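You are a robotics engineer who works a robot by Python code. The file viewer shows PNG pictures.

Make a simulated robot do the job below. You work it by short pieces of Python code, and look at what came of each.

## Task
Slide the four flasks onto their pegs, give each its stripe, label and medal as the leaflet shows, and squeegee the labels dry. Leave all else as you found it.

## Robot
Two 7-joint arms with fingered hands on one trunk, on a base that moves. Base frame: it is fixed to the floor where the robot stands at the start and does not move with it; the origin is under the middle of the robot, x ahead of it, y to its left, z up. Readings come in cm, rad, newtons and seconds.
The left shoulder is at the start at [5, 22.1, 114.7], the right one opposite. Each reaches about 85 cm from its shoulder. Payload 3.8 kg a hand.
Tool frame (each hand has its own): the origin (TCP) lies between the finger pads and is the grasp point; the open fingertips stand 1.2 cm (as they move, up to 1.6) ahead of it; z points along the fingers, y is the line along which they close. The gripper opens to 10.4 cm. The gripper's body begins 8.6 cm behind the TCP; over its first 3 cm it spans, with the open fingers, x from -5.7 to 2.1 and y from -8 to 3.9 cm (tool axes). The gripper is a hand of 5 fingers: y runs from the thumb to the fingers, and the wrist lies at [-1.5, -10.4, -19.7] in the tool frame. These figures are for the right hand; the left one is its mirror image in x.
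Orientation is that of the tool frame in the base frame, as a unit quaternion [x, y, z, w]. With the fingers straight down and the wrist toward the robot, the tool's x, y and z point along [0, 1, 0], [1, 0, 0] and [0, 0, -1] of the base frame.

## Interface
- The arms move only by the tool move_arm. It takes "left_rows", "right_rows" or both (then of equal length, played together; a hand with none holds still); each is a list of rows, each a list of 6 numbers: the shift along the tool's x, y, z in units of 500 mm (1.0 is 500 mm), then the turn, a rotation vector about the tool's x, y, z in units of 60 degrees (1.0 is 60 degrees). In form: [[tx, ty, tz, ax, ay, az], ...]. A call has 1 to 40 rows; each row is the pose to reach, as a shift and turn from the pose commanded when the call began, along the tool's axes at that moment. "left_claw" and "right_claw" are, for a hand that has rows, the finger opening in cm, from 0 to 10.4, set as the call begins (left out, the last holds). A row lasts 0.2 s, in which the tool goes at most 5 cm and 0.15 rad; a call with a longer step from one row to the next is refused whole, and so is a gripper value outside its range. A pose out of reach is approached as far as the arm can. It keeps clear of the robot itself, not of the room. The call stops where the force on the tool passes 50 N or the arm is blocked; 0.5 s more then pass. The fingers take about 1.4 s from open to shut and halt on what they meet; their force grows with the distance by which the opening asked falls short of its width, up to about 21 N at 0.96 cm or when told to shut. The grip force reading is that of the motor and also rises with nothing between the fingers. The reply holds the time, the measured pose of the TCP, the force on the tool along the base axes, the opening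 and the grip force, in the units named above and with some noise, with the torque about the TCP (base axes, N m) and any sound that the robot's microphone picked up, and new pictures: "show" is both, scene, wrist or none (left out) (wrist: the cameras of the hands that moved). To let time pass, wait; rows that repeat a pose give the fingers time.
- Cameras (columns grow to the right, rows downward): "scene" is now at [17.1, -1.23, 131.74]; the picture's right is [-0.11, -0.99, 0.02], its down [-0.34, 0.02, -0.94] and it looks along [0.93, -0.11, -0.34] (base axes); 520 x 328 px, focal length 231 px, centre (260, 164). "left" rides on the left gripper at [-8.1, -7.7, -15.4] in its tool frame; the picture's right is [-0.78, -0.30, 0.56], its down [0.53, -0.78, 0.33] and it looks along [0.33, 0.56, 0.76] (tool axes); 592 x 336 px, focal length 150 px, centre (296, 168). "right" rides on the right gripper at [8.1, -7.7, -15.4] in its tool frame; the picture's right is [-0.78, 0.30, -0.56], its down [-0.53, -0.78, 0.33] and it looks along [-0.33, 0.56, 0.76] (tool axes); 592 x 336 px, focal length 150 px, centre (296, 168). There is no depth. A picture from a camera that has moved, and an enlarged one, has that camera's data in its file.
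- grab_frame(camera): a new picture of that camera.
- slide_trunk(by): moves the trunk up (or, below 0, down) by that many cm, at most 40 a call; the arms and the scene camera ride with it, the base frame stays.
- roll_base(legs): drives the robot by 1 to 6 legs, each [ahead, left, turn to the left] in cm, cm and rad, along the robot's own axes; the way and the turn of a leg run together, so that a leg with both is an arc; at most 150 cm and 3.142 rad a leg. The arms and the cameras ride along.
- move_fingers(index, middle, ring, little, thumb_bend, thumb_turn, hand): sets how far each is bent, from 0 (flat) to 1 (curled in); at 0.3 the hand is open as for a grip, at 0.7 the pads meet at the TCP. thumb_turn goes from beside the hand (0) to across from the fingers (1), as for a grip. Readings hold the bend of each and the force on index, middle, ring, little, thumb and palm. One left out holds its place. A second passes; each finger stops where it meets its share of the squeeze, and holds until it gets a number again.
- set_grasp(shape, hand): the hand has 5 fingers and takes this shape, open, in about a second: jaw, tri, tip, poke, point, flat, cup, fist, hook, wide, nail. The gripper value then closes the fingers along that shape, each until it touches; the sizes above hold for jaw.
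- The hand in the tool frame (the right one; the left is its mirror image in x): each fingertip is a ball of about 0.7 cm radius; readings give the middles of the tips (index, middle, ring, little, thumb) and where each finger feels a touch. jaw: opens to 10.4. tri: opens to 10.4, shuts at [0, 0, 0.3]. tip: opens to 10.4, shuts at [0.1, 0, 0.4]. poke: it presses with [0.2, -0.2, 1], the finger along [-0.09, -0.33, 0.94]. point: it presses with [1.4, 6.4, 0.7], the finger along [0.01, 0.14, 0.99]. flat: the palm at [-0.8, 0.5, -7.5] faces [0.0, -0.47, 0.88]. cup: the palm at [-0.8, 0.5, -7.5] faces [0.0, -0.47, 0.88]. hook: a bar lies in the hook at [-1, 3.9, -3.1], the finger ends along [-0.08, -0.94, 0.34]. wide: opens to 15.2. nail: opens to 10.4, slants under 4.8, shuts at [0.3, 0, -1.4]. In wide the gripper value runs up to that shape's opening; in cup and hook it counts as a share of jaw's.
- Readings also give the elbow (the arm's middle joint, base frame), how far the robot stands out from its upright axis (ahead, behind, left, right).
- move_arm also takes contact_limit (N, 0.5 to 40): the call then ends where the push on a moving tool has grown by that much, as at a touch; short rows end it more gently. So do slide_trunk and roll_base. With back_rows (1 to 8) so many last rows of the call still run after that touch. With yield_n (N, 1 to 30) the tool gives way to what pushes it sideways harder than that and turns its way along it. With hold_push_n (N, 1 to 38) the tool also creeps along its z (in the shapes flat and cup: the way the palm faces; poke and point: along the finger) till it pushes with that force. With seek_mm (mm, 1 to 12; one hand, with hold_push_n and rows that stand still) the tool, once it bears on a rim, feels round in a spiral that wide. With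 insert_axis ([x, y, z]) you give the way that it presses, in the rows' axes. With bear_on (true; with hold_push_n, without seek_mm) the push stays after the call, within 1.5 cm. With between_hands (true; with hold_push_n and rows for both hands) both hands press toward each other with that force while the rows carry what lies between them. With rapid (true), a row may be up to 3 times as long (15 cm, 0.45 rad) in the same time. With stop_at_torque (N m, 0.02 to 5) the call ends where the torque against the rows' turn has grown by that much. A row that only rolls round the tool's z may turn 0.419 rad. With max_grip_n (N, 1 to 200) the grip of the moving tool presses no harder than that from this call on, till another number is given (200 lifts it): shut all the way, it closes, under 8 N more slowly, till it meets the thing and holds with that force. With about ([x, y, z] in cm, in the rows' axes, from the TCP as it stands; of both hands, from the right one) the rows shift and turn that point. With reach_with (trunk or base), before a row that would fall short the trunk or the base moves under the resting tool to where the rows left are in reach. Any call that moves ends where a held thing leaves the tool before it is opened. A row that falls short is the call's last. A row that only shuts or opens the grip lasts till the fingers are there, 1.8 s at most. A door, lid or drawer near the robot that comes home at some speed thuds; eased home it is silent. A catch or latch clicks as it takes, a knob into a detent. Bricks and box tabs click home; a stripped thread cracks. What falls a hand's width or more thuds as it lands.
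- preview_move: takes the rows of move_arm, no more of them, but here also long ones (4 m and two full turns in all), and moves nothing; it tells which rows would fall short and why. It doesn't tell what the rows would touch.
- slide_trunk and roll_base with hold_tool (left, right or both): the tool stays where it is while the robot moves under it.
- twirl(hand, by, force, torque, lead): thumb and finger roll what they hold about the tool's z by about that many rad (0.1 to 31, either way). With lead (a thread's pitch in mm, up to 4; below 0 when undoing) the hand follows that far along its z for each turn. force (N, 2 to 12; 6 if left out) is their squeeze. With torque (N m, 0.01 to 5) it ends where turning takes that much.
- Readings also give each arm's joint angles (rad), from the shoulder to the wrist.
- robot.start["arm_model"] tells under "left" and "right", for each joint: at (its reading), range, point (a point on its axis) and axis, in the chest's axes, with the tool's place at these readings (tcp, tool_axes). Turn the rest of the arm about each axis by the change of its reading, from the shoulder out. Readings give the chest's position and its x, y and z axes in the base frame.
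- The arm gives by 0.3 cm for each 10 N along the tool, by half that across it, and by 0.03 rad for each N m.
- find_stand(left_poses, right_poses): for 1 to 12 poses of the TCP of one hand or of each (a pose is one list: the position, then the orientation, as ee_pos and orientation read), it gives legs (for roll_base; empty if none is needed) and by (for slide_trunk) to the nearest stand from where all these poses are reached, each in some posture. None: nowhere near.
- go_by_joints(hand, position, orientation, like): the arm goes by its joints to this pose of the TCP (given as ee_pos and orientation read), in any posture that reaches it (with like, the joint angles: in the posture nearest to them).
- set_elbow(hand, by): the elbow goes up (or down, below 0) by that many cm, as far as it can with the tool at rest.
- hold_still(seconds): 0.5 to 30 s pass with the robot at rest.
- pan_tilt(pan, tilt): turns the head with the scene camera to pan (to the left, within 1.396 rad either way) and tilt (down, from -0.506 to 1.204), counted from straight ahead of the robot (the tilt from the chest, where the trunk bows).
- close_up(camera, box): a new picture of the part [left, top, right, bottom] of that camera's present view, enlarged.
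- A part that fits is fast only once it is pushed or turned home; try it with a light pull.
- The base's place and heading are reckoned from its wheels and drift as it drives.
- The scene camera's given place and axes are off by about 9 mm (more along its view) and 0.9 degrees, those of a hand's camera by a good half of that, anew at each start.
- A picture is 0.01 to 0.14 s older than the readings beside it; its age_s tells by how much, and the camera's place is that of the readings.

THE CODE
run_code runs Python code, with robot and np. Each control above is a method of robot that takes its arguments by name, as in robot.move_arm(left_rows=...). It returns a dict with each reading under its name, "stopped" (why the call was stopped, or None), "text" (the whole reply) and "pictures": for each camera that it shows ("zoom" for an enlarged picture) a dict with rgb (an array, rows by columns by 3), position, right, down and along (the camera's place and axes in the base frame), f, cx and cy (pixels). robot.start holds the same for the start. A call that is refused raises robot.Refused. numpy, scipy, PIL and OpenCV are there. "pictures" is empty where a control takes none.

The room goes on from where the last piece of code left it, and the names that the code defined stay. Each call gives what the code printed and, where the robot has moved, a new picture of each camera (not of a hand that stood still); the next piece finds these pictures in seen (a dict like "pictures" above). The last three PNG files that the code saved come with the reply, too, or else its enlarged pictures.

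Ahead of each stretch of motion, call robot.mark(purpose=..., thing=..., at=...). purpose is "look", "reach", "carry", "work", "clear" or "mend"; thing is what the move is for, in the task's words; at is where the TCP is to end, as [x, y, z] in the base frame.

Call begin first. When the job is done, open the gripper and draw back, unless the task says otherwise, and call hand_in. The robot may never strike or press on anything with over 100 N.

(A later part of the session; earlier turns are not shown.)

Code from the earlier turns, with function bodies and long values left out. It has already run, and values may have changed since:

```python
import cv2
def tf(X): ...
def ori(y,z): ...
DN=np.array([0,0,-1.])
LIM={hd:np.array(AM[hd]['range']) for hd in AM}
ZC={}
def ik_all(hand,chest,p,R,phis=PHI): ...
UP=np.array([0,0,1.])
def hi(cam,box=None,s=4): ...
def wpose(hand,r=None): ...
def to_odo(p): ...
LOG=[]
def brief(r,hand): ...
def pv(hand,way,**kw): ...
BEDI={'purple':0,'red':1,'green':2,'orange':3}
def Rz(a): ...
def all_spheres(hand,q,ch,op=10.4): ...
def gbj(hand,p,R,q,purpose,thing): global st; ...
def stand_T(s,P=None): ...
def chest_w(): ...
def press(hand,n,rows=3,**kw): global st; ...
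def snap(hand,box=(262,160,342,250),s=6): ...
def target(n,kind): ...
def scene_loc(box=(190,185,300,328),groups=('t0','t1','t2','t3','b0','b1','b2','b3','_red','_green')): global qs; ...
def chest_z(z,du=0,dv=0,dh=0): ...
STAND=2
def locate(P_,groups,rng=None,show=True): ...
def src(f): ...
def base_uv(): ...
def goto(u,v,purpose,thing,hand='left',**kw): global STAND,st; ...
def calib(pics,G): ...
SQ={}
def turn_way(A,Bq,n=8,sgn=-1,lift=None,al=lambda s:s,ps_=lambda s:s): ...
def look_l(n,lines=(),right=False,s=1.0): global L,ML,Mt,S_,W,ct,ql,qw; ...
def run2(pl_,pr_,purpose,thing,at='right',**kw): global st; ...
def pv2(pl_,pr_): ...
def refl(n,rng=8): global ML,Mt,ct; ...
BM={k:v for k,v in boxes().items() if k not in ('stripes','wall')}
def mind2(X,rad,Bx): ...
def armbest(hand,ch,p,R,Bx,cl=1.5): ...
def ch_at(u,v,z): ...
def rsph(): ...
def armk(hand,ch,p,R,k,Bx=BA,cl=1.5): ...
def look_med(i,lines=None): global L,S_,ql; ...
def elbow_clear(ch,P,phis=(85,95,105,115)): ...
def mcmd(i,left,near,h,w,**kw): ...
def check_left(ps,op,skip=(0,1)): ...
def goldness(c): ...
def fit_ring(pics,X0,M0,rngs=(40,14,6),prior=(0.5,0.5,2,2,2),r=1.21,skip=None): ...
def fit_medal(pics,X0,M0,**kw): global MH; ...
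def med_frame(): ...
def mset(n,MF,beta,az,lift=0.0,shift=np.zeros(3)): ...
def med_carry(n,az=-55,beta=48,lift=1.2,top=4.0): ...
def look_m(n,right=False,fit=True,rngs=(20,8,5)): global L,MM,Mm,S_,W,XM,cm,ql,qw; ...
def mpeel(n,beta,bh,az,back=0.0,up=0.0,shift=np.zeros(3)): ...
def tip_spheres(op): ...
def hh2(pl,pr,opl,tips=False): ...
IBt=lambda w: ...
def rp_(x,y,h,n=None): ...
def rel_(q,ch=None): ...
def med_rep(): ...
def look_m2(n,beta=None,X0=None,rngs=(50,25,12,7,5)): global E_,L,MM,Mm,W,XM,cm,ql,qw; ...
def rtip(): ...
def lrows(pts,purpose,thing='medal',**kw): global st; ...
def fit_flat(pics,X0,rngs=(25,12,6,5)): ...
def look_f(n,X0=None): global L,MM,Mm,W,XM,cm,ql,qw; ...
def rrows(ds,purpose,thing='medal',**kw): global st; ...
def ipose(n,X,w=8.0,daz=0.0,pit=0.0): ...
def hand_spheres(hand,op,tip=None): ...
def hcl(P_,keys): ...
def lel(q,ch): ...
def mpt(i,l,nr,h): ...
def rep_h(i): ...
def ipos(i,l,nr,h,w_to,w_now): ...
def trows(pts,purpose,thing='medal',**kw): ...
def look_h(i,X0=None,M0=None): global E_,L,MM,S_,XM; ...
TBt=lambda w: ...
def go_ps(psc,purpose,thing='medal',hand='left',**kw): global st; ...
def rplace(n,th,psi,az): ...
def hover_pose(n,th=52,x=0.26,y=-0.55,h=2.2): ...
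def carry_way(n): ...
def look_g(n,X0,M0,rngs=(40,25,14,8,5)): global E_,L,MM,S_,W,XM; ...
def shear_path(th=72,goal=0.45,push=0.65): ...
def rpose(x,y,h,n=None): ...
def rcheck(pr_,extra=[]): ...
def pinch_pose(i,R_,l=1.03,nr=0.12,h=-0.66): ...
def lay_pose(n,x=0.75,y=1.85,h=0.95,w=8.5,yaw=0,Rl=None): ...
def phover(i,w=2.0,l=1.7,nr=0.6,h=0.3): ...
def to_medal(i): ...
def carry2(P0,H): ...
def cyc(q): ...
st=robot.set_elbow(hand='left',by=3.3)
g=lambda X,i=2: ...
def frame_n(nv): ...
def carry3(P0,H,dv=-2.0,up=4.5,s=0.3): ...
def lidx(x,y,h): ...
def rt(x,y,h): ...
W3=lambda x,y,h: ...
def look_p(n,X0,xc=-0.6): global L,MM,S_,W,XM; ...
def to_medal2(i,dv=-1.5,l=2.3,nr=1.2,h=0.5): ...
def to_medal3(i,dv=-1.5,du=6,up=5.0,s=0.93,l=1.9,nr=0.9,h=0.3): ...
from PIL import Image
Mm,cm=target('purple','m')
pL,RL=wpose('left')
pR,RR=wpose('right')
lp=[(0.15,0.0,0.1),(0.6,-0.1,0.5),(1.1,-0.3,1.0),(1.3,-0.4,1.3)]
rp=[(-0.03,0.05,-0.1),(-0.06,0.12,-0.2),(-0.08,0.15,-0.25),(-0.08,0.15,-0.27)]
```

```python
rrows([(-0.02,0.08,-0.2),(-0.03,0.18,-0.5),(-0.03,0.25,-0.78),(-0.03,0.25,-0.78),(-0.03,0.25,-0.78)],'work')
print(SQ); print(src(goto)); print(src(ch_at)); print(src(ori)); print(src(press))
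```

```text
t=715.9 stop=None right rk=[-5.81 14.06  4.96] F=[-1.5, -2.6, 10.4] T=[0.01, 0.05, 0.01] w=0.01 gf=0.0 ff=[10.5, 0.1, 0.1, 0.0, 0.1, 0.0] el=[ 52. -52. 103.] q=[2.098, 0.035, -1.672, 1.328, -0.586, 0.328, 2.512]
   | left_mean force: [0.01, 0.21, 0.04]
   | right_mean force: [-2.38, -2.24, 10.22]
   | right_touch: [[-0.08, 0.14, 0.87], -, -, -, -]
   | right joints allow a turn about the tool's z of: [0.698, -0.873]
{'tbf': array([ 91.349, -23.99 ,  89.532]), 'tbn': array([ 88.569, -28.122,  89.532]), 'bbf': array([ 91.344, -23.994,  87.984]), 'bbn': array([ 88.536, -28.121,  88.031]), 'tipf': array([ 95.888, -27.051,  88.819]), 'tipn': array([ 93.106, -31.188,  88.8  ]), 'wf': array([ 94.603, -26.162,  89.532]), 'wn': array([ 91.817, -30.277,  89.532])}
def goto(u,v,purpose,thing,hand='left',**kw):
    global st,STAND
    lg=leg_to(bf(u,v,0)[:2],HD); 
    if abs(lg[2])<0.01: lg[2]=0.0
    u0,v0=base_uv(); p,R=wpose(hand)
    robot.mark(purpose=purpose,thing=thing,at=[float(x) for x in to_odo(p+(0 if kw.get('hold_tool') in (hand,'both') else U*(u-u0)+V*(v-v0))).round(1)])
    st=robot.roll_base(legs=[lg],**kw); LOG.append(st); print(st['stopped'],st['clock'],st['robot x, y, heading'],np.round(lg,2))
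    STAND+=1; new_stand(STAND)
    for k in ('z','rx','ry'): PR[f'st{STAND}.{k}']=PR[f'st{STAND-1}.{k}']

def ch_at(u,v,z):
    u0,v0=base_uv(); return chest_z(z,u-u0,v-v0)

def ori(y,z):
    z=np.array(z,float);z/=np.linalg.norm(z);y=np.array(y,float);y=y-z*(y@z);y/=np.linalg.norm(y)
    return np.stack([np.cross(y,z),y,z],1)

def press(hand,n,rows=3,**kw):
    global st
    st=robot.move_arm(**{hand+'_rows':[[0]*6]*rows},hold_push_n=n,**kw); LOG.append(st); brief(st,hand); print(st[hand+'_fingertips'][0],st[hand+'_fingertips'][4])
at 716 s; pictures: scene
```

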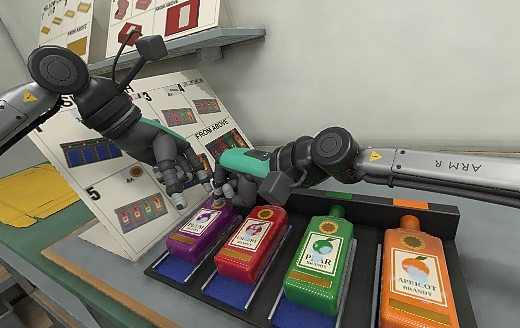

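```python
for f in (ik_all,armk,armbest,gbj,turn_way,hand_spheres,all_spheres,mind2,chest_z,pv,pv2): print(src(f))
print(LIM['right'].round(2)); print(chest_w()[0],tf(chest_w()[0]),base_uv(),st['trunk travel left (down, up)'])
print([b[0] if isinstance(b,(tuple,list)) else b for b in BM][:30] if not isinstance(BM,dict) else list(BM))
```

```text
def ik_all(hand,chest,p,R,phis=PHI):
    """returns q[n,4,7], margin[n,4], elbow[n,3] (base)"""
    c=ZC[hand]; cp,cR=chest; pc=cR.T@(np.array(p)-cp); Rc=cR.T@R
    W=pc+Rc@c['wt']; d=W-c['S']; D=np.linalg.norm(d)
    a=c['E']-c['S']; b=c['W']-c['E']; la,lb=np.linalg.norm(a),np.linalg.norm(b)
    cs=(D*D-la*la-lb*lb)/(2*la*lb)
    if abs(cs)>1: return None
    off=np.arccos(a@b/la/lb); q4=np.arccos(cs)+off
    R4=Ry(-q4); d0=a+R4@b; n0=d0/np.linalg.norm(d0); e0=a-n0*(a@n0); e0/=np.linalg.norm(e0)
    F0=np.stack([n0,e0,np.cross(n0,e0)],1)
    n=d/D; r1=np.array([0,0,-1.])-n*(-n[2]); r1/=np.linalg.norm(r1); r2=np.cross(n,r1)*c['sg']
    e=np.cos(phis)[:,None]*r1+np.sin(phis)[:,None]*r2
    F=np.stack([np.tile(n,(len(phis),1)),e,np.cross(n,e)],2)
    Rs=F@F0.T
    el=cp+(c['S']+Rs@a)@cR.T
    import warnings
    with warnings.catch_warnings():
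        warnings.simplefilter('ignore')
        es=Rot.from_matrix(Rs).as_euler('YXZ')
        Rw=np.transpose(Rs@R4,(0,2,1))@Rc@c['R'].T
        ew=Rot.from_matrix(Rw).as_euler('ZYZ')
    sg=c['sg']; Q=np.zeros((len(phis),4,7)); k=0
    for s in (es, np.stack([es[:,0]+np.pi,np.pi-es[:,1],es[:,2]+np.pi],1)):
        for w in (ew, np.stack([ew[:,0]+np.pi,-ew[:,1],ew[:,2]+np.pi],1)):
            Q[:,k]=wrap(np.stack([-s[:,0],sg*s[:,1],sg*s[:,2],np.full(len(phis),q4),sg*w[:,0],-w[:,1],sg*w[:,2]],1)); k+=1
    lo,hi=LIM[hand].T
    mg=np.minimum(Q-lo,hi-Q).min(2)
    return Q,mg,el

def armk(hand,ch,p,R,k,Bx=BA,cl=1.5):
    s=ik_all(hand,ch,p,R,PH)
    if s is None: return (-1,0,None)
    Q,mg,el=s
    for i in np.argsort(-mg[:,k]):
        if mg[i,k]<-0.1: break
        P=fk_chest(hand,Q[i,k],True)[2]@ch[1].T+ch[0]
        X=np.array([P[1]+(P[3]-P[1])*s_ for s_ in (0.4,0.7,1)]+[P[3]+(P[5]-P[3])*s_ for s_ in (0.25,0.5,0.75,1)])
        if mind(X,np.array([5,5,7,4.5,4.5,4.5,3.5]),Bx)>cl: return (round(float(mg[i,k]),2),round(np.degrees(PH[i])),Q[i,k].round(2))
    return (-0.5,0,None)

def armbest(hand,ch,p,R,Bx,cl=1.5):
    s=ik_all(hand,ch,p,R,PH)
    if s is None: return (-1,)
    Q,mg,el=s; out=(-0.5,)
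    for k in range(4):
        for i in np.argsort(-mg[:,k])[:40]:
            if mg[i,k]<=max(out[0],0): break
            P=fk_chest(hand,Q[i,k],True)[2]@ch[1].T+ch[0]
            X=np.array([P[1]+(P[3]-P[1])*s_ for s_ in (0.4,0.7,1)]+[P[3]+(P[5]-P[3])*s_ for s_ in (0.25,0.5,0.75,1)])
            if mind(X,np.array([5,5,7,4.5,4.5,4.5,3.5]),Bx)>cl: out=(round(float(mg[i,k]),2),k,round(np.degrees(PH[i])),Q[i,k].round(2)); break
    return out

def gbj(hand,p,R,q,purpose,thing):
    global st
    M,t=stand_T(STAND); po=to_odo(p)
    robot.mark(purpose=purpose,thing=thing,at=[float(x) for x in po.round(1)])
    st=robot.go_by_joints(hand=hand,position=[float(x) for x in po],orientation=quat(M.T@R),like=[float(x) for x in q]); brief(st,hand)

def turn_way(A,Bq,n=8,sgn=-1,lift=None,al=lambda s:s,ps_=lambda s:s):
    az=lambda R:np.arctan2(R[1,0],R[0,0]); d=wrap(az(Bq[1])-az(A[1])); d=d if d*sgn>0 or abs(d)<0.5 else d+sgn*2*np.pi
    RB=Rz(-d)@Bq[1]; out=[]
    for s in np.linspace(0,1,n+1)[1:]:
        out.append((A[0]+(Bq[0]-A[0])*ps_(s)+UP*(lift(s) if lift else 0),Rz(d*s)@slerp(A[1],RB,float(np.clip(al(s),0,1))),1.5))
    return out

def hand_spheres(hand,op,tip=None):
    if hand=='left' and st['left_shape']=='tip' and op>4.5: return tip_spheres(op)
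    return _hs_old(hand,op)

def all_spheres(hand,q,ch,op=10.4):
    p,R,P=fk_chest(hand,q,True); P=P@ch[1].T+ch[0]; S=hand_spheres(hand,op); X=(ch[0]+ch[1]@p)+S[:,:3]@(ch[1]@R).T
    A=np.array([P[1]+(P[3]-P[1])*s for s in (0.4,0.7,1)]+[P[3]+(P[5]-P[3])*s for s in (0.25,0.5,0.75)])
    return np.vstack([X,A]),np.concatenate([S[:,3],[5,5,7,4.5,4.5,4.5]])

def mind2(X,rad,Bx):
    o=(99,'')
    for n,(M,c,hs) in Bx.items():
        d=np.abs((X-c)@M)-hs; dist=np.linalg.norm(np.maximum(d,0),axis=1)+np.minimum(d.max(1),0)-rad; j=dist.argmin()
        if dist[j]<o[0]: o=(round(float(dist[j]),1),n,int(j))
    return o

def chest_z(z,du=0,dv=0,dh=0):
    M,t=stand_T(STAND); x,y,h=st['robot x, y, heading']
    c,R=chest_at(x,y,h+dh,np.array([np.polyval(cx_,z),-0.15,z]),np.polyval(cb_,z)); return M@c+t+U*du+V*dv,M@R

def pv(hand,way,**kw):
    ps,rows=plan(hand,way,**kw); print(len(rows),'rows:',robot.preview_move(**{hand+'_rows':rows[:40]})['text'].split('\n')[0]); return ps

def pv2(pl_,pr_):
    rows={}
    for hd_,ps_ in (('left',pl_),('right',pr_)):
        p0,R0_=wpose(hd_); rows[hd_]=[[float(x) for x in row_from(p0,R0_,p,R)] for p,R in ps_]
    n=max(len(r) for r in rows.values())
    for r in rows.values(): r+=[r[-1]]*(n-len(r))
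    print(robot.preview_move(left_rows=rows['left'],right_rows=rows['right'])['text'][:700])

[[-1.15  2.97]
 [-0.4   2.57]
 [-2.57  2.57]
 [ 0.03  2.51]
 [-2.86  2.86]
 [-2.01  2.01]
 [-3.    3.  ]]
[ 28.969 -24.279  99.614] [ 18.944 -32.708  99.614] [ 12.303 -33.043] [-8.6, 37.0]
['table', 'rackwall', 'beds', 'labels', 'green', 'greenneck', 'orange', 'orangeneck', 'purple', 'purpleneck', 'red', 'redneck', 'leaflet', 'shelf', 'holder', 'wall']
at 716 s; pictures: none, as the robot has not moved
```

```python
Bq_=(SQ['tbf']+SQ['tbn']+SQ['bbf']+SQ['bbn'])/4; Eq_=(SQ['tipf']+SQ['tipn'])/2; sq_s=(Eq_-Bq_)*[1,1,0]; print(np.linalg.norm(sq_s)); sq_s/=np.linalg.norm(sq_s)
MSQ=np.stack([sq_s,np.cross(UP,sq_s),UP],1)   # s, lateral, normal
def sq_grasp(kind,d=None,M_=None,E=None):
    M_=MSQ if M_ is None else M_; E=Eq_ if E is None else E
    x=M_[:,0]*(1 if kind=='A' else -1); z=-M_[:,2]; d=(2.7 if kind=='A' else 4.4) if d is None else d
    return E-M_[:,0]*d+M_[:,2]*0.42,np.stack([x,np.cross(z,x),z],1)
def sq_frame(sdir,al):
    "blade points along horizontal sdir, al degrees down"
    a=np.radians(al); s=sdir*np.cos(a)+DN*np.sin(a); n=UP*np.cos(a)+sdir*np.sin(a); return np.stack([s,np.cross(n,s),n],1)
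for z in (99.6,104,110,116):
    ch=chest_z(z); print('chest',z)
    for kind in 'AB':
        print('  grasp',kind,armbest('right',ch,*sq_grasp(kind),BM))
    for kind,nm,sd in (('A','pull far',lambda M:-M[:,1]),('B','push far',lambda M:M[:,1]),('B','pull far',lambda M:-M[:,1]),('B','pull left',lambda M:-M[:,0])):
        o=[]
        for n in ('orange','purple'):
            M_,c_=target(n,'l')
            for da in (-3,3): o.append(armbest('right',ch,*sq_grasp(kind,M_=sq_frame(sd(M_),45),E=c_+M_[:,1]*da),BM))
        print('  ',kind,nm,[x[:3] for x in o],o[0][-1],o[-1][-1])
```

```text
5.482545849958961
chest 99.6
  grasp A (-1,)
  grasp B (0.85, 0, 80, array([ 2.1 ,  1.04, -1.47,  1.61,  1.69, -1.16, -0.04]))
   A pull far [(0.08, 3, 145), (0.25, 0, 125), (0.14, 1, 145), (0.15, 0, 130)] [-0.2   2.45  1.17  2.43 -1.83  0.64 -2.9 ] [ 2.36 -0.25 -1.57  1.38  1.16 -0.94  0.06]
   B push far [(0.48, 0, 80), (0.47, 1, 130), (-0.5,), (-1,)] [ 1.85  0.49 -1.15  1.62  2.39 -1.51 -0.03] -1
   B pull far [(-0.5,), (0.08, 1, 155), (-1,), (-1,)] -0.5 -1
   B pull left [(0.06, 3, 130), (0.24, 0, 120), (0.2, 1, 135), (0.21, 1, 125)] [-0.44  2.32  1.32  2.45 -1.91  0.82 -0.9 ] [ 2.29 -0.19 -1.55  1.45 -2.07  1.01 -0.98]
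chest 104
  grasp A (-1,)
  grasp B (0.96, 0, 85, array([ 1.98,  1.01, -1.55,  1.56,  1.68, -1.04, -0.08]))
   A pull far [(0.08, 3, 125), (0.27, 0, 105), (0.14, 0, 120), (0.15, 0, 115)] [-0.63  2.41  1.28  2.43 -2.1   0.78 -2.88] [ 2.09 -0.25 -1.56  1.37  0.98 -0.95  0.04]
   B push far [(0.5, 0, 80), (0.49, 1, 125), (-1,), (-1,)] [ 1.73  0.49 -1.23  1.57  2.36 -1.49 -0.15] -1
   B pull far [(0.15, 0, 155), (0.22, 1, 155), (-1,), (-1,)] [ 2.67 -0.11 -1.89  1.86  1.74 -1.86 -2.73] -1
   B pull left [(0.07, 0, 100), (0.26, 1, 110), (0.21, 0, 120), (0.21, 1, 115)] [ 1.95  0.84 -1.42  2.45  0.96 -1.07  2.08] [ 2.08 -0.19 -1.58  1.43 -2.2   0.98 -0.98]
chest 110
  grasp A (-1,)
  grasp B (1.05, 0, 85, array([ 1.71,  0.94, -1.48,  1.45,  1.61, -0.96, -0.14]))
   A pull far [(0.13, 0, 15), (0.32, 1, 130), (0.15, 0, 100), (0.15, 0, 100)] [ 0.52 -0.01 -0.56  2.39  0.31 -1.67 -1.02] [ 1.79 -0.25 -1.57  1.31  0.8  -0.92 -0.01]
   B push far [(0.54, 0, 80), (0.55, 1, 115), (-1,), (-1,)] [ 1.58  0.46 -1.32  1.47  2.32 -1.47 -0.3 ] -1
   B pull far [(0.22, 1, 150), (0.25, 1, 145), (-1,), (-1,)] [ 2.47 -0.18 -2.02  1.82 -1.48  1.75  0.46] -1
   B pull left [(0.12, 3, 120), (0.33, 0, 85), (0.21, 1, 100), (0.21, 0, 100)] [-0.81  2.42  1.04  2.39 -2.46  0.71 -0.64] [ 1.78 -0.19 -1.58  1.36  0.76 -0.95  2.11]
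chest 116
  grasp A (-1,)
  grasp B (1.13, 0, 85, array([ 1.49,  0.85, -1.44,  1.31,  1.58, -0.87, -0.23]))
   A pull far [(0.21, 1, 55), (0.42, 0, 15), (0.15, 0, 85), (0.13, 0, 90)] [ 0.82  0.59 -0.97  2.3  -2.61  1.17  2.65] [ 1.55 -0.27 -1.59  1.21  0.67 -0.84 -0.05]
   B push far [(0.56, 1, 110), (0.52, 1, 115), (-1,), (-1,)] [ 1.81  0.38 -1.93  1.33 -0.37  1.29  2.44] -1
   B pull far [(0.19, 1, 135), (0.24, 1, 135), (-1,), (-1,)] [ 2.13 -0.17 -2.06  1.74 -1.7   1.81  0.5 ] -1
   B pull left [(0.22, 0, -5), (0.42, 0, 15), (0.22, 0, 85), (0.19, 1, 85)] [ 0.16 -0.17 -0.4   2.3   0.19 -1.47  0.7 ] [ 1.48 -0.21 -1.55  1.26 -2.56  0.89 -1.12]
at 716 s; pictures: none, as the robot has not moved
```

```python
import time
t0=time.time()
def stroke_poses(kind,sd,al,names=('orange','purple'),das=(-3,3)):
    out=[]
    for n in names:
        M_,c_=target(n,'l')
        for da in das: out.append(sq_grasp(kind,M_=sq_frame(sd(M_),al),E=c_+M_[:,1]*da))
    return out
def best_k(ch,poses):
    res=[]
    for k in range(4):
        r=[]
        for p,R in poses:
            a=armk('right',ch,p,R,k,Bx=BM); r.append(a)
            if a[0]<0.05: break
        if len(r)==len(poses) and r[-1][0]>=0.05: res.append((min(x[0] for x in r),k,[x[1] for x in r],r[0][2],r[-1][2]))
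    return max(res,key=lambda x:x[0]) if res else None
for nm,sd in (('pull far',lambda M:-M[:,1]),('push far',lambda M:M[:,1])):
    P_=stroke_poses('B',sd,45); out=[]
    for u in (4,9,13,17):
        for v in (-25,-15,-5,5,15):
            for z in (104,112,120):
                r=best_k(ch_at(u,v,z),P_)
                if r: out.append((r[0],u,v,z)+r[1:])
    out.sort(key=lambda x:-x[0]); print(nm)
    for o in out[:10]: print('  ',o,armbest('right',ch_at(*o[1:4]),*sq_grasp('B'),BM)[:3])
print(time.time()-t0)
print([(k,np.round(tf(stand_T(k)[1]),1)) for k in range(1,13)] )
print(sorted(set(tuple(np.round(tf(np.array(list(s_['robot x, y, heading'][:2])+[0]))[:2]).tolist()) for s_ in LOG)))
```

```text
pull far
   (0.34, 4, 5, 120, 1, [-5, -5, 130, 125], array([ 0.24, -0.06,  0.1 ,  2.07,  2.5 ,  1.39, -1.58]), array([ 1.88,  0.1 , -2.16,  1.49, -2.09,  1.61,  0.15])) (-1,)
   (0.3, 4, 15, 120, 0, [10, 10, 5, 10], array([ 0.24,  0.24,  0.24,  1.99, -0.32, -1.37,  1.59]), array([ 0.52, -0.04, -0.42,  1.7 , -0.76, -1.67,  2.01])) (-1,)
   (0.3, 9, 15, 120, 0, [-5, 10, 0, 5], array([ 0.17, -0.02,  0.41,  2.17, -0.38, -1.31,  1.34]), array([ 0.36, -0.07, -0.43,  1.9 , -0.86, -1.69,  1.94])) (-1,)
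   (0.29, 4, 5, 112, 1, [-5, 105, 140, 135], array([ 0.46, -0.05,  0.1 ,  2.23,  2.5 ,  1.63, -1.74]), array([ 2.22,  0.13, -2.16,  1.65, -1.9 ,  1.64,  0.14])) (-1,)
   (0.29, 4, 15, 112, 1, [90, 95, 130, 125], array([ 2.26,  1.51, -2.18,  2.14, -2.58,  1.41, -0.53]), array([ 2.22,  0.47, -2.16,  1.87, -2.09,  1.64,  0.07])) (-1,)
   (0.26, 9, 5, 120, 1, [-5, -5, 135, 130], array([ 0.09, -0.08,  0.1 ,  2.25,  2.51,  1.41, -1.61]), array([ 1.98,  0.09, -2.22,  1.69, -2.  ,  1.64,  0.31])) (-1,)
   (0.25, 4, 15, 104, 1, [70, 85, 135, 135], array([ 0.24,  1.43,  0.31,  2.24, -2.5 ,  1.65, -0.83]), array([ 2.61,  0.49, -2.18,  1.97, -1.88,  1.65,  0.01])) (-1,)
   (0.24, 4, -5, 112, 1, [115, 115, 140, 130], array([ 2.26,  0.84, -2.2 ,  2.2 , -2.26,  1.71,  0.04]), array([ 2.07, -0.14, -2.02,  1.32, -1.92,  1.76,  0.07])) (-1,)
   (0.24, 4, -5, 120, 1, [5, 110, 125, 110], array([ 0.27,  0.02, -0.24,  2.04,  2.39,  1.61, -1.31]), array([ 1.66, -0.15, -1.92,  1.13, -2.26,  1.77,  0.01])) (-1,)
   (0.22, 4, -5, 104, 1, [120, 120, 155, 150], array([ 2.67,  0.89, -2.2 ,  2.3 , -2.03,  1.77, -0.06]), array([ 2.5 , -0.14, -2.06,  1.43, -1.63,  1.73,  0.05])) (-1,)
push far
   (0.46, 17, -15, 112, 1, [100, 110, 125, 115], array([ 1.96,  1.  , -1.91,  1.76, -0.51,  1.48,  2.45]), array([ 1.9 ,  0.08, -1.91,  1.09, -0.28,  1.29,  2.53])) (0.97, 0, 80)
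   (0.41, 17, -15, 104, 1, [100, 105, 140, 135], array([ 2.38,  1.06, -2.01,  1.89, -0.36,  1.52,  2.56]), array([ 2.34,  0.09, -2.08,  1.26,  0.04,  1.26,  2.51])) (0.85, 0, 75)
   (0.39, 17, -15, 120, 0, [90, 95, 80, 85], array([ 1.42,  0.92, -1.55,  1.58,  2.39, -1.53, -0.73]), array([ 1.44, -0.01, -1.54,  0.81,  2.36, -1.44, -0.61])) (1.04, 0, 80)
   (0.37, 13, -15, 112, 1, [105, 115, 120, 95], array([ 2.01,  0.87, -2.  ,  1.57, -0.44,  1.52,  2.36]), array([ 1.71, -0.03, -1.6 ,  0.77, -0.6 ,  1.51,  2.58])) (0.94, 0, 80)
   (0.36, 13, -15, 104, 1, [105, 115, 135, 125], array([ 2.39,  0.93, -2.08,  1.71, -0.31,  1.56,  2.47]), array([ 2.19,  0.04, -1.95,  1.01, -0.12,  1.4 ,  2.57])) (0.88, 0, 80)
   (0.31, 17, -5, 120, 1, [110, 115, 110, 105], array([ 1.85,  1.01, -2.15,  1.5 , -0.53,  1.58,  2.09]), array([ 1.62,  0.29, -1.87,  1.11, -0.46,  1.37,  2.38])) (0.51, 1, 10)
   (0.28, 17, -5, 112, 1, [100, 110, 115, 115], array([ 2.1 ,  1.15, -2.08,  1.67, -0.52,  1.67,  2.28]), array([ 1.97,  0.36, -1.98,  1.34, -0.28,  1.32,  2.45])) (0.86, 1, 85)
   (0.26, 9, -15, 104, 1, [110, 120, 130, 100], array([ 2.38,  0.8 , -2.13,  1.51, -0.25,  1.62,  2.39]), array([ 1.97, -0.09, -1.57,  0.64, -0.53,  1.64,  2.65])) (0.84, 0, 80)
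   (0.22, 13, -5, 112, 1, [110, 120, 115, 115], array([ 2.18,  0.97, -2.26,  1.48, -0.4 ,  1.69,  2.15]), array([ 1.92,  0.26, -1.97,  1.08, -0.27,  1.45,  2.41])) (0.45, 0, -5)
   (0.22, 17, -5, 104, 1, [95, 105, 125, 125], array([ 2.58,  1.21, -2.25,  1.8 , -0.4 ,  1.75,  2.42]), array([ 2.35,  0.4 , -2.06,  1.49, -0.09,  1.31,  2.5 ])) (0.75, 0, 75)
3.0346970558166504
[(1, array([ 0.1, -0.2,  0.1])), (2, array([ 0. , -0.4,  0.1])), (3, array([-0.2, -0.6,  0. ])), (4, array([-0.4, -0.5,  0. ])), (5, array([-0.4, -0.7,  0. ])), (6, array([-0.6, -0.5, -0. ])), (7, array([-0.5, -0.5, -0. ])), (8, array([-0.4, -0.4, -0.2])), (9, array([-0.4, -0.4, -0.1])), (10, array([-0.5, -0.3, -0.1])), (11, array([-0.5, -0.3, -0.1])), (12, array([-0.5, -0.4, -0.1]))]
[(0.0, 0.0), (4.0, -48.0), (4.0, -30.0), (5.0, -49.0), (5.0, -37.0), (12.0, -33.0), (16.0, -54.0), (16.0, -52.0), (16.0, -31.0), (16.0, -11.0), (17.0, -27.0), (18.0, -50.0), (18.0, -46.0)]
at 716 s; pictures: none, as the robot has not moved
```

```python
for al in (40,50):
    P_=stroke_poses('B',lambda M:-M[:,0],al,das=(-0.5,0.5)); 
    P_=[(p+Mm[:,0]*d,R) for (p,R),d in zip(P_,(-2.4,2.4,-2.4,2.4))]
    out=[]
    for u in (4,8,12.3):
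        for v in (-33,-27,-21):
            for z in (100,106,112,118,124):
                r=best_k(ch_at(u,v,z),P_)
                if r: out.append((r[0],u,v,z)+r[1:])
    out.sort(key=lambda x:-x[0]); print(al)
    for o in out[:8]+[o for o in out if o[1]==12.3 and o[2]==-33]: print('  ',o,armbest('right',ch_at(*o[1:4]),*sq_grasp('B'),BM)[:3])
print(st['right_joint angles'])
```

```text
40
   (0.44, 4, -21, 112, 0, [15, 55, 95, 95], array([ 0.6 ,  0.23, -0.12,  2.07,  0.7 , -1.56,  0.71]), array([ 1.71,  0.06, -1.57,  1.45,  0.84, -0.9 ,  1.88])) (0.28, 0, -20)
   (0.44, 8, -21, 124, 0, [10, 15, 80, 80], array([ 0.19,  0.15, -0.09,  1.99,  0.63, -1.29,  0.47]), array([ 1.28,  0.04, -1.59,  1.36,  0.53, -0.8 ,  1.91])) (-1,)
   (0.43, 4, -21, 118, 0, [10, 55, 85, 85], array([ 0.43,  0.15, -0.09,  1.96,  0.63, -1.43,  0.55]), array([ 1.46,  0.03, -1.55,  1.33,  0.71, -0.83,  1.81])) (-1,)
   (0.39, 8, -21, 118, 0, [15, 10, 85, 85], array([ 0.32,  0.24, -0.11,  2.12,  0.67, -1.42,  0.64]), array([ 1.45,  0.07, -1.56,  1.5 ,  0.63, -0.92,  1.93])) (0.6, 0, -20)
   (0.38, 4, -21, 124, 0, [55, 40, 80, 80], array([ 0.58,  0.75, -0.67,  1.83,  0.93, -0.84,  0.92]), array([ 1.29, -0.02, -1.56,  1.18,  0.63, -0.71,  1.78])) (-1,)
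   (0.37, 12.3, -21, 124, 0, [15, 10, 75, 75], array([ 0.06,  0.24, -0.11,  2.15,  0.65, -1.26,  0.55]), array([ 1.21,  0.07, -1.55,  1.53,  0.42, -0.93,  1.96])) (0.76, 0, 40)
   (0.36, 4, -21, 106, 0, [40, 40, 105, 105], array([ 0.91,  0.63, -0.32,  2.15,  0.99, -1.45,  1.06]), array([ 1.96,  0.07, -1.56,  1.53,  0.98, -0.97,  1.92])) (0.69, 0, 55)
   (0.32, 4, -21, 100, 0, [55, 80, 120, 120], array([ 1.31,  0.86, -0.49,  2.19,  1.23, -1.39,  1.26]), array([ 2.27,  0.08, -1.57,  1.57,  1.17, -0.99,  1.95])) (0.81, 0, 80)
   (0.08, 12.3, -33, 100, 0, [125, 100, 130, 130], array([ 2.67,  0.85, -1.84,  2.38,  1.33, -0.85,  2.03]), array([ 2.35, -0.33, -1.56,  1.32,  1.17, -1.06,  2.11])) (0.86, 0, 80)
   (0.07, 12.3, -33, 106, 0, [95, 110, 110, 110], array([ 1.86,  0.86, -1.42,  2.36,  0.99, -1.07,  1.91]), array([ 1.99, -0.33, -1.55,  1.3 ,  0.92, -1.07,  2.08])) (0.99, 0, 85)
   (0.07, 12.3, -33, 112, 0, [15, 15, 95, 95], array([ 0.5 ,  0.07, -0.45,  2.3 ,  0.35, -1.62,  0.94]), array([ 1.68, -0.33, -1.56,  1.24,  0.73, -1.03,  2.02])) (1.08, 0, 85)
   (0.05, 12.3, -33, 118, 0, [10, 15, 85, 85], array([ 0.29,  0.06, -0.42,  2.2 ,  0.31, -1.42,  0.83]), array([ 1.45, -0.35, -1.58,  1.13,  0.6 , -0.94,  1.98])) (1.13, 0, 85)
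50
   (0.52, 4, -21, 118, 0, [10, 55, 85, 85], array([ 0.38,  0.18, -0.02,  1.94,  0.81, -1.33,  0.55]), array([ 1.43,  0.12, -1.57,  1.41,  0.6 , -0.67,  1.99])) (-1,)
   (0.52, 8, -21, 124, 0, [10, 15, 80, 80], array([ 0.15,  0.16, -0.01,  1.95,  0.82, -1.21,  0.43]), array([ 1.25,  0.12, -1.6 ,  1.43,  0.39, -0.65,  2.1 ])) (-1,)
   (0.47, 4, -21, 124, 0, [40, 40, 80, 80], array([ 0.37,  0.58, -0.37,  1.79,  1.05, -0.88,  0.67]), array([ 1.26,  0.07, -1.58,  1.25,  0.52, -0.55,  1.95])) (-1,)
   (0.45, 4, -21, 112, 0, [10, 10, 95, 95], array([ 0.53,  0.19, -0.01,  2.06,  0.82, -1.48,  0.69]), array([ 1.68,  0.15, -1.6 ,  1.54,  0.72, -0.75,  2.06])) (0.28, 0, -20)
   (0.42, 8, -21, 118, 0, [15, 10, 85, 85], array([ 0.26,  0.26, -0.04,  2.1 ,  0.85, -1.31,  0.62]), array([ 1.42,  0.16, -1.58,  1.58,  0.5 , -0.76,  2.11])) (0.6, 0, -20)
   (0.41, 12.3, -21, 124, 0, [10, 10, 75, 75], array([ 0.01,  0.16,  0.01,  2.11,  0.82, -1.22,  0.45]), array([ 1.17,  0.16, -1.57,  1.59,  0.29, -0.77,  2.14])) (0.76, 0, 40)
   (0.36, 4, -27, 106, 0, [10, 15, 105, 105], array([ 0.75,  0.09, -0.14,  2.15,  0.68, -1.62,  0.88]), array([ 1.92, -0.04, -1.58,  1.42,  0.86, -0.82,  2.09])) (0.87, 0, 90)
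   (0.36, 4, -21, 106, 0, [10, 10, 100, 105], array([ 0.73,  0.22, -0.  ,  2.16,  0.85, -1.63,  0.83]), array([ 1.94,  0.17, -1.6 ,  1.63,  0.86, -0.81,  2.11])) (0.69, 0, 55)
   (0.18, 12.3, -33, 112, 0, [-5, 10, 90, 95], array([ 0.3 , -0.18, -0.27,  2.33,  0.34, -1.57,  0.71]), array([ 1.65, -0.22, -1.6 ,  1.37,  0.59, -0.91,  2.23])) (1.08, 0, 85)
   (0.16, 12.3, -33, 118, 0, [15, 10, 80, 80], array([ 0.24,  0.18, -0.38,  2.21,  0.5 , -1.23,  0.9 ]), array([ 1.36, -0.24, -1.56,  1.25,  0.42, -0.84,  2.13])) (1.13, 0, 85)
   (0.13, 12.3, -33, 124, 0, [10, 15, 75, 70], array([ 0.1 ,  0.13, -0.35,  2.06,  0.51, -1.08,  0.74]), array([ 1.15, -0.27, -1.54,  1.09,  0.3 , -0.71,  2.08])) (1.03, 0, 80)
   (0.1, 12.3, -33, 106, 0, [100, 85, 105, 110], array([ 2.02,  0.99, -1.66,  2.41,  0.89, -0.78,  2.09]), array([ 1.96, -0.22, -1.6 ,  1.45,  0.77, -0.96,  2.3 ])) (0.99, 0, 85)
   (0.06, 12.3, -33, 100, 0, [95, 105, 125, 125], array([ 1.93,  0.96, -1.22,  2.45,  1.12, -1.03,  1.96]), array([ 2.27, -0.22, -1.56,  1.48,  0.96, -0.99,  2.32])) (0.86, 0, 80)
[2.098, 0.035, -1.672, 1.328, -0.586, 0.328, 2.512]
at 716 s; pictures: none, as the robot has not moved
```

```python
def sq_pose(n,x,y,h,al=47,yaw=0,d=4.4):
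    M_,c_=target(n,'l'); return sq_grasp('B',d=d,M_=sq_frame(Rz(np.radians(yaw))@-M_[:,0],al),E=c_+M_[:,0]*x+M_[:,1]*y+UP*h)
def at_sw(ch,p,R,sw,k=0):
    Q,mg,el=ik_all('right',ch,p,R,np.radians([sw])); return Q[0,k].round(2),round(float(mg[0,k]),2)
for (u,v) in ((12.3,-33),(8,-26)):
  for z in (108,113):
    ch=ch_at(u,v,z)
    for yaw in (0,10):
        print((u,v),z,yaw,[at_sw(ch,*sq_pose(*a,yaw=yaw),90) for a in (('orange',-2.3,-0.5,0),('orange',2.4,-0.5,0),('purple',2.4,0.5,0))])
    print('   grasp',at_sw(ch,*sq_grasp('B'),85))
print(tf(ZC['right']['S']@chest_z(110)[1].T+chest_z(110)[0]),st['stands out'])
```

```text
(12.3, -33) 108 0 [(array([ 1.68,  0.94, -1.41,  2.38,  0.85, -0.92,  1.95]), 0.14), (array([ 1.67,  0.75, -1.41,  2.3 ,  0.78, -1.02,  2.03]), 0.21), (array([ 1.69, -0.26, -1.44,  1.39,  0.63, -1.08,  2.07]), 0.14)]
(12.3, -33) 108 10 [(array([ 1.71,  0.98, -1.44,  2.31,  1.08, -0.75,  1.65]), 0.2), (array([ 1.69,  0.8 , -1.42,  2.25,  0.97, -0.83,  1.77]), 0.26), (array([ 1.69, -0.21, -1.44,  1.39,  0.77, -0.92,  1.87]), 0.19)]
   grasp (array([ 1.79,  0.96, -1.5 ,  1.49,  1.63, -0.99, -0.12]), 1.02)
(12.3, -33) 113 0 [(array([ 1.58,  0.92, -1.56,  2.3 ,  0.69, -0.8 ,  1.99]), 0.21), (array([ 1.58,  0.75, -1.56,  2.23,  0.63, -0.89,  2.08]), 0.28), (array([ 1.58, -0.26, -1.56,  1.32,  0.59, -0.95,  2.13]), 0.15)]
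(12.3, -33) 113 10 [(array([ 1.59,  0.95, -1.56,  2.24,  0.94, -0.63,  1.67]), 0.28), (array([ 1.59,  0.79, -1.55,  2.18,  0.83, -0.71,  1.8 ]), 0.34), (array([ 1.59, -0.21, -1.55,  1.31,  0.74, -0.79,  1.91]), 0.2)]
   grasp (array([ 1.59,  0.9 , -1.46,  1.39,  1.59, -0.92, -0.18]), 1.09)
(8, -26) 108 0 [(array([ 1.78,  1.14, -1.5 ,  2.28,  1.1 , -0.71,  1.65]), 0.23), (array([ 1.73,  0.98, -1.45,  2.25,  0.97, -0.8 ,  1.8 ]), 0.26), (array([ 1.69, -0.02, -1.44,  1.55,  0.69, -1.02,  2.01]), 0.38)]
(8, -26) 108 10 [(array([ 1.81,  1.15, -1.54,  2.2 ,  1.44, -0.61,  1.25]), 0.32), (array([ 1.75,  1.  , -1.48,  2.17,  1.25, -0.67,  1.45]), 0.34), (array([ 1.7 ,  0.02, -1.44,  1.52,  0.87, -0.87,  1.78]), 0.43)]
   grasp (array([ 1.83,  0.89, -1.55,  1.14,  1.83, -1.01, -0.45]), 0.99)
(8, -26) 113 0 [(array([ 1.6 ,  1.1 , -1.56,  2.2 ,  0.95, -0.61,  1.67]), 0.31), (array([ 1.6 ,  0.95, -1.55,  2.17,  0.83, -0.69,  1.83]), 0.34), (array([ 1.59, -0.02, -1.55,  1.47,  0.64, -0.89,  2.06]), 0.38)]
(8, -26) 113 10 [(array([ 1.62,  1.1 , -1.57,  2.11,  1.35, -0.52,  1.21]), 0.4), (array([ 1.61,  0.96, -1.56,  2.09,  1.15, -0.56,  1.43]), 0.42), (array([ 1.6 ,  0.02, -1.54,  1.44,  0.83, -0.73,  1.81]), 0.42)]
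   grasp (array([ 1.63,  0.8 , -1.49,  1.  ,  1.82, -0.96, -0.54]), 0.97)
[ 19.067 -55.137 109.22 ] [58.1, 37.2, 57.4, 30.6]
at 716 s; pictures: none, as the robot has not moved
```

```python
pL,RL=wpose('left'); pR,RR=wpose('right')
rp=[(0,0,0.5),(0,0,1.3),(-0.8,-0.1,2.4),(-2.2,-0.2,3.0)]
lp=[(0.1,-0.2,0.3),(0.4,-0.9,1.0),(0.7,-1.9,1.7),(0.8,-2.6,2.0)]
run2([(pL+W3(*a),RL) for a in lp],[(pR+W3(*a),RR) for a in rp],'clear','medal',at='right')
robot.mark(purpose='reach',thing='squeegee',at=[float(x) for x in to_odo(wpose('right')[0]+UP*12).round(1)])
st=robot.slide_trunk(by=12.0); LOG.append(st); brief(st,'left'); brief(st,'right'); print(tf(chest_w()[0]))
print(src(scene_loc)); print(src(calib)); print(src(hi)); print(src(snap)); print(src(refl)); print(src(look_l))
```

```text
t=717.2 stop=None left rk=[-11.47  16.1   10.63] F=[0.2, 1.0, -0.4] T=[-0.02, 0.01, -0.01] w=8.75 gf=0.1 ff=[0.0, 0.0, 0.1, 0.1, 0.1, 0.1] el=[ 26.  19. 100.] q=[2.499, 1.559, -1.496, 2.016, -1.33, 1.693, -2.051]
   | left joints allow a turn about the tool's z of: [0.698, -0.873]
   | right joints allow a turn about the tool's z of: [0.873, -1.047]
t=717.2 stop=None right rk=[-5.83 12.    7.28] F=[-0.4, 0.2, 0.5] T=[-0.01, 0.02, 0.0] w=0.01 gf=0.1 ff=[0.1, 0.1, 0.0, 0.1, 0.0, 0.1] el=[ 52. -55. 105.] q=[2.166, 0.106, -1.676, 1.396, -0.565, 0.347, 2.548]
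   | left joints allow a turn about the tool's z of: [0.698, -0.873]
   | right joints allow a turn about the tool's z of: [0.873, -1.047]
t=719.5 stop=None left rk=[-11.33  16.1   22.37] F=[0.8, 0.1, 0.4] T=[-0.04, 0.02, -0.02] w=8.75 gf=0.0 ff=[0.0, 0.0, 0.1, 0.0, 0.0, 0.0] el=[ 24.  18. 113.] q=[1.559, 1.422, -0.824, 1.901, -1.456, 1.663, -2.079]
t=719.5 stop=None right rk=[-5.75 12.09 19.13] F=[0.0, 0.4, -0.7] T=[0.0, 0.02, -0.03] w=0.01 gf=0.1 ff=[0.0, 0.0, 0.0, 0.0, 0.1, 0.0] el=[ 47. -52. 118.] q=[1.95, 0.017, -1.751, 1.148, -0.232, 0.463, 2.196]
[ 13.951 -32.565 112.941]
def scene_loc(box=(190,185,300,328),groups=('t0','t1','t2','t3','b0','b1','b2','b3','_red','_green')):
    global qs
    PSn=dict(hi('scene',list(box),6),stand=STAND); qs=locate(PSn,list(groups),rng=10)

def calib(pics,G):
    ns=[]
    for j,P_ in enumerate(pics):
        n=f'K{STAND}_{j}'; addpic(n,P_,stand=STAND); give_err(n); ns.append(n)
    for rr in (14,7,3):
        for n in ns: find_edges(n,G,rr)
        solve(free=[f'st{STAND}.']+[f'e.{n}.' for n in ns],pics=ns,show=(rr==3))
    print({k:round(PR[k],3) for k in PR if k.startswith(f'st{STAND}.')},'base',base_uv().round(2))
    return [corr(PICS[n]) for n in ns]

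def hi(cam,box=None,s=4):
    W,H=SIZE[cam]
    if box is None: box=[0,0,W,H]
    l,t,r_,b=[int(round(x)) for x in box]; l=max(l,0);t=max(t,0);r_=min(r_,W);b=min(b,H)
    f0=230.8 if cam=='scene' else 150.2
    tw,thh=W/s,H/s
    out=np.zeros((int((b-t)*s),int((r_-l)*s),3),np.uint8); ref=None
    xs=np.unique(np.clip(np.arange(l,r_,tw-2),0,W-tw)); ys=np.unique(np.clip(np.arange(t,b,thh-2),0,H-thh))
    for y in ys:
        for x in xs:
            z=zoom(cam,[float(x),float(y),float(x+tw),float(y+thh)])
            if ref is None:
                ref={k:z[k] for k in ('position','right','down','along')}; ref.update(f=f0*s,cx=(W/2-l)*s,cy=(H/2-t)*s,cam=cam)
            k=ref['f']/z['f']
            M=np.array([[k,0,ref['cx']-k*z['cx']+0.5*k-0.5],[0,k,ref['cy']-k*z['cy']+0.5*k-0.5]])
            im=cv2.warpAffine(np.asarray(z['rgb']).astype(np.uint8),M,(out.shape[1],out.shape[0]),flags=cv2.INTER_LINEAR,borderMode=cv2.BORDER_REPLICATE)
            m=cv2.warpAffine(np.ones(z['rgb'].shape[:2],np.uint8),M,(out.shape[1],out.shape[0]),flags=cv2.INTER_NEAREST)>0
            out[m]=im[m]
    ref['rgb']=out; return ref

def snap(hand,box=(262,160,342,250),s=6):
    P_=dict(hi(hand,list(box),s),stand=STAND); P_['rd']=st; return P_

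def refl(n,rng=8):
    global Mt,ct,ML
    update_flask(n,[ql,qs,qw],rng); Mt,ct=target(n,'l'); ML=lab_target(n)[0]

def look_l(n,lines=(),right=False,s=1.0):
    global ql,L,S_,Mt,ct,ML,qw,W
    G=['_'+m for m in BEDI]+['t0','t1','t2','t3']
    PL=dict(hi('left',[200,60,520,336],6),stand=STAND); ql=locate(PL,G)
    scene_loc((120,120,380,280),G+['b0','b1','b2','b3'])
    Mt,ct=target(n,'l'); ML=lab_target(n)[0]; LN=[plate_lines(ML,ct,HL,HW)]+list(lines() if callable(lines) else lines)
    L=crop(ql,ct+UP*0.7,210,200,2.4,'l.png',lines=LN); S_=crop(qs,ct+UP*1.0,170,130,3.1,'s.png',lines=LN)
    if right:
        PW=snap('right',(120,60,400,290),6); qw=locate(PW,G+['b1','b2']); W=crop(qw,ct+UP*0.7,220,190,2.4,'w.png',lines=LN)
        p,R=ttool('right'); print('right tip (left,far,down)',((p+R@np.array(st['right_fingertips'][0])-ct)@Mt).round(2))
at 719 s; pictures: scene, right, left
```

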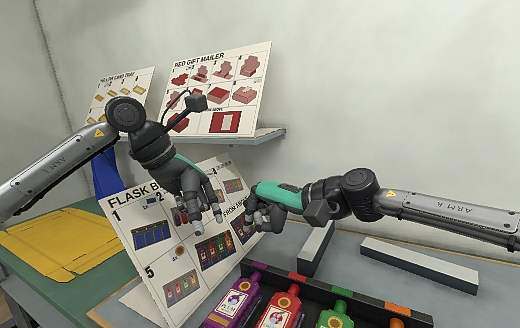

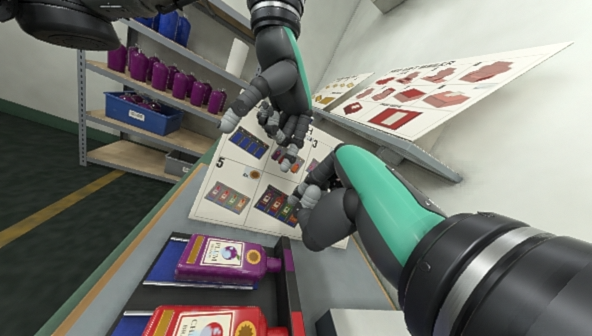

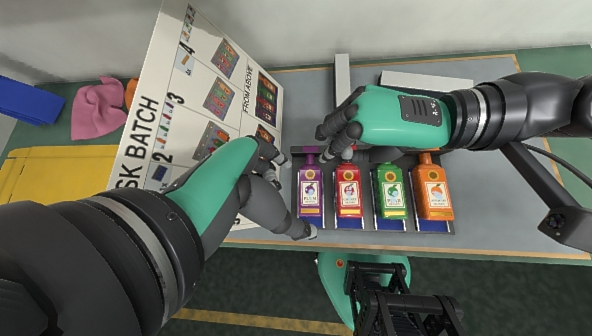

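```python
robot.mark(purpose='look',thing='squeegee',at=[float(x) for x in st['right_ee_pos']])
st=robot.pan_tilt(pan=-0.02,tilt=0.62); LOG.append(st)
G=['_'+m for m in BEDI]+['t0','t1','t2','t3']
ql=locate(dict(hi('left',[280,130,480,250],6),stand=STAND),G)
def rect(q,n,s=90,ext=(3.0,5.6),show=None):
    "top view of a label: x to the right, far up"
    M_,c_=target(n,'l'); xs=np.arange(-ext[0],ext[0],1/s); ys=np.arange(ext[1]+0.4,-ext[1]+0.4,-1/s)
    X=c_+(-M_[:,0])*xs[None,:,None]+M_[:,1]*ys[:,None,None]+UP*0.05; d=X-np.array(q['position'])
    z=d@np.array(q['along']); u_=q['f']*(d@np.array(q['right']))/z+q['cx']-0.5; v_=q['f']*(d@np.array(q['down']))/z+q['cy']-0.5
    return cv2.remap(q['rgb'],u_.astype(np.float32),v_.astype(np.float32),cv2.INTER_CUBIC)
Image.fromarray(np.hstack([rect(ql,n,70) for n in ('purple','red','green','orange')])).save('l.png')
```

```text
locate 128 rms 0.73 true [-11.29  15.97  22.24] off [ 0.35 -0.24 -0.25] [ 0.008 -0.002 -0.004]
at 721 s; pictures: scene, l.png
```

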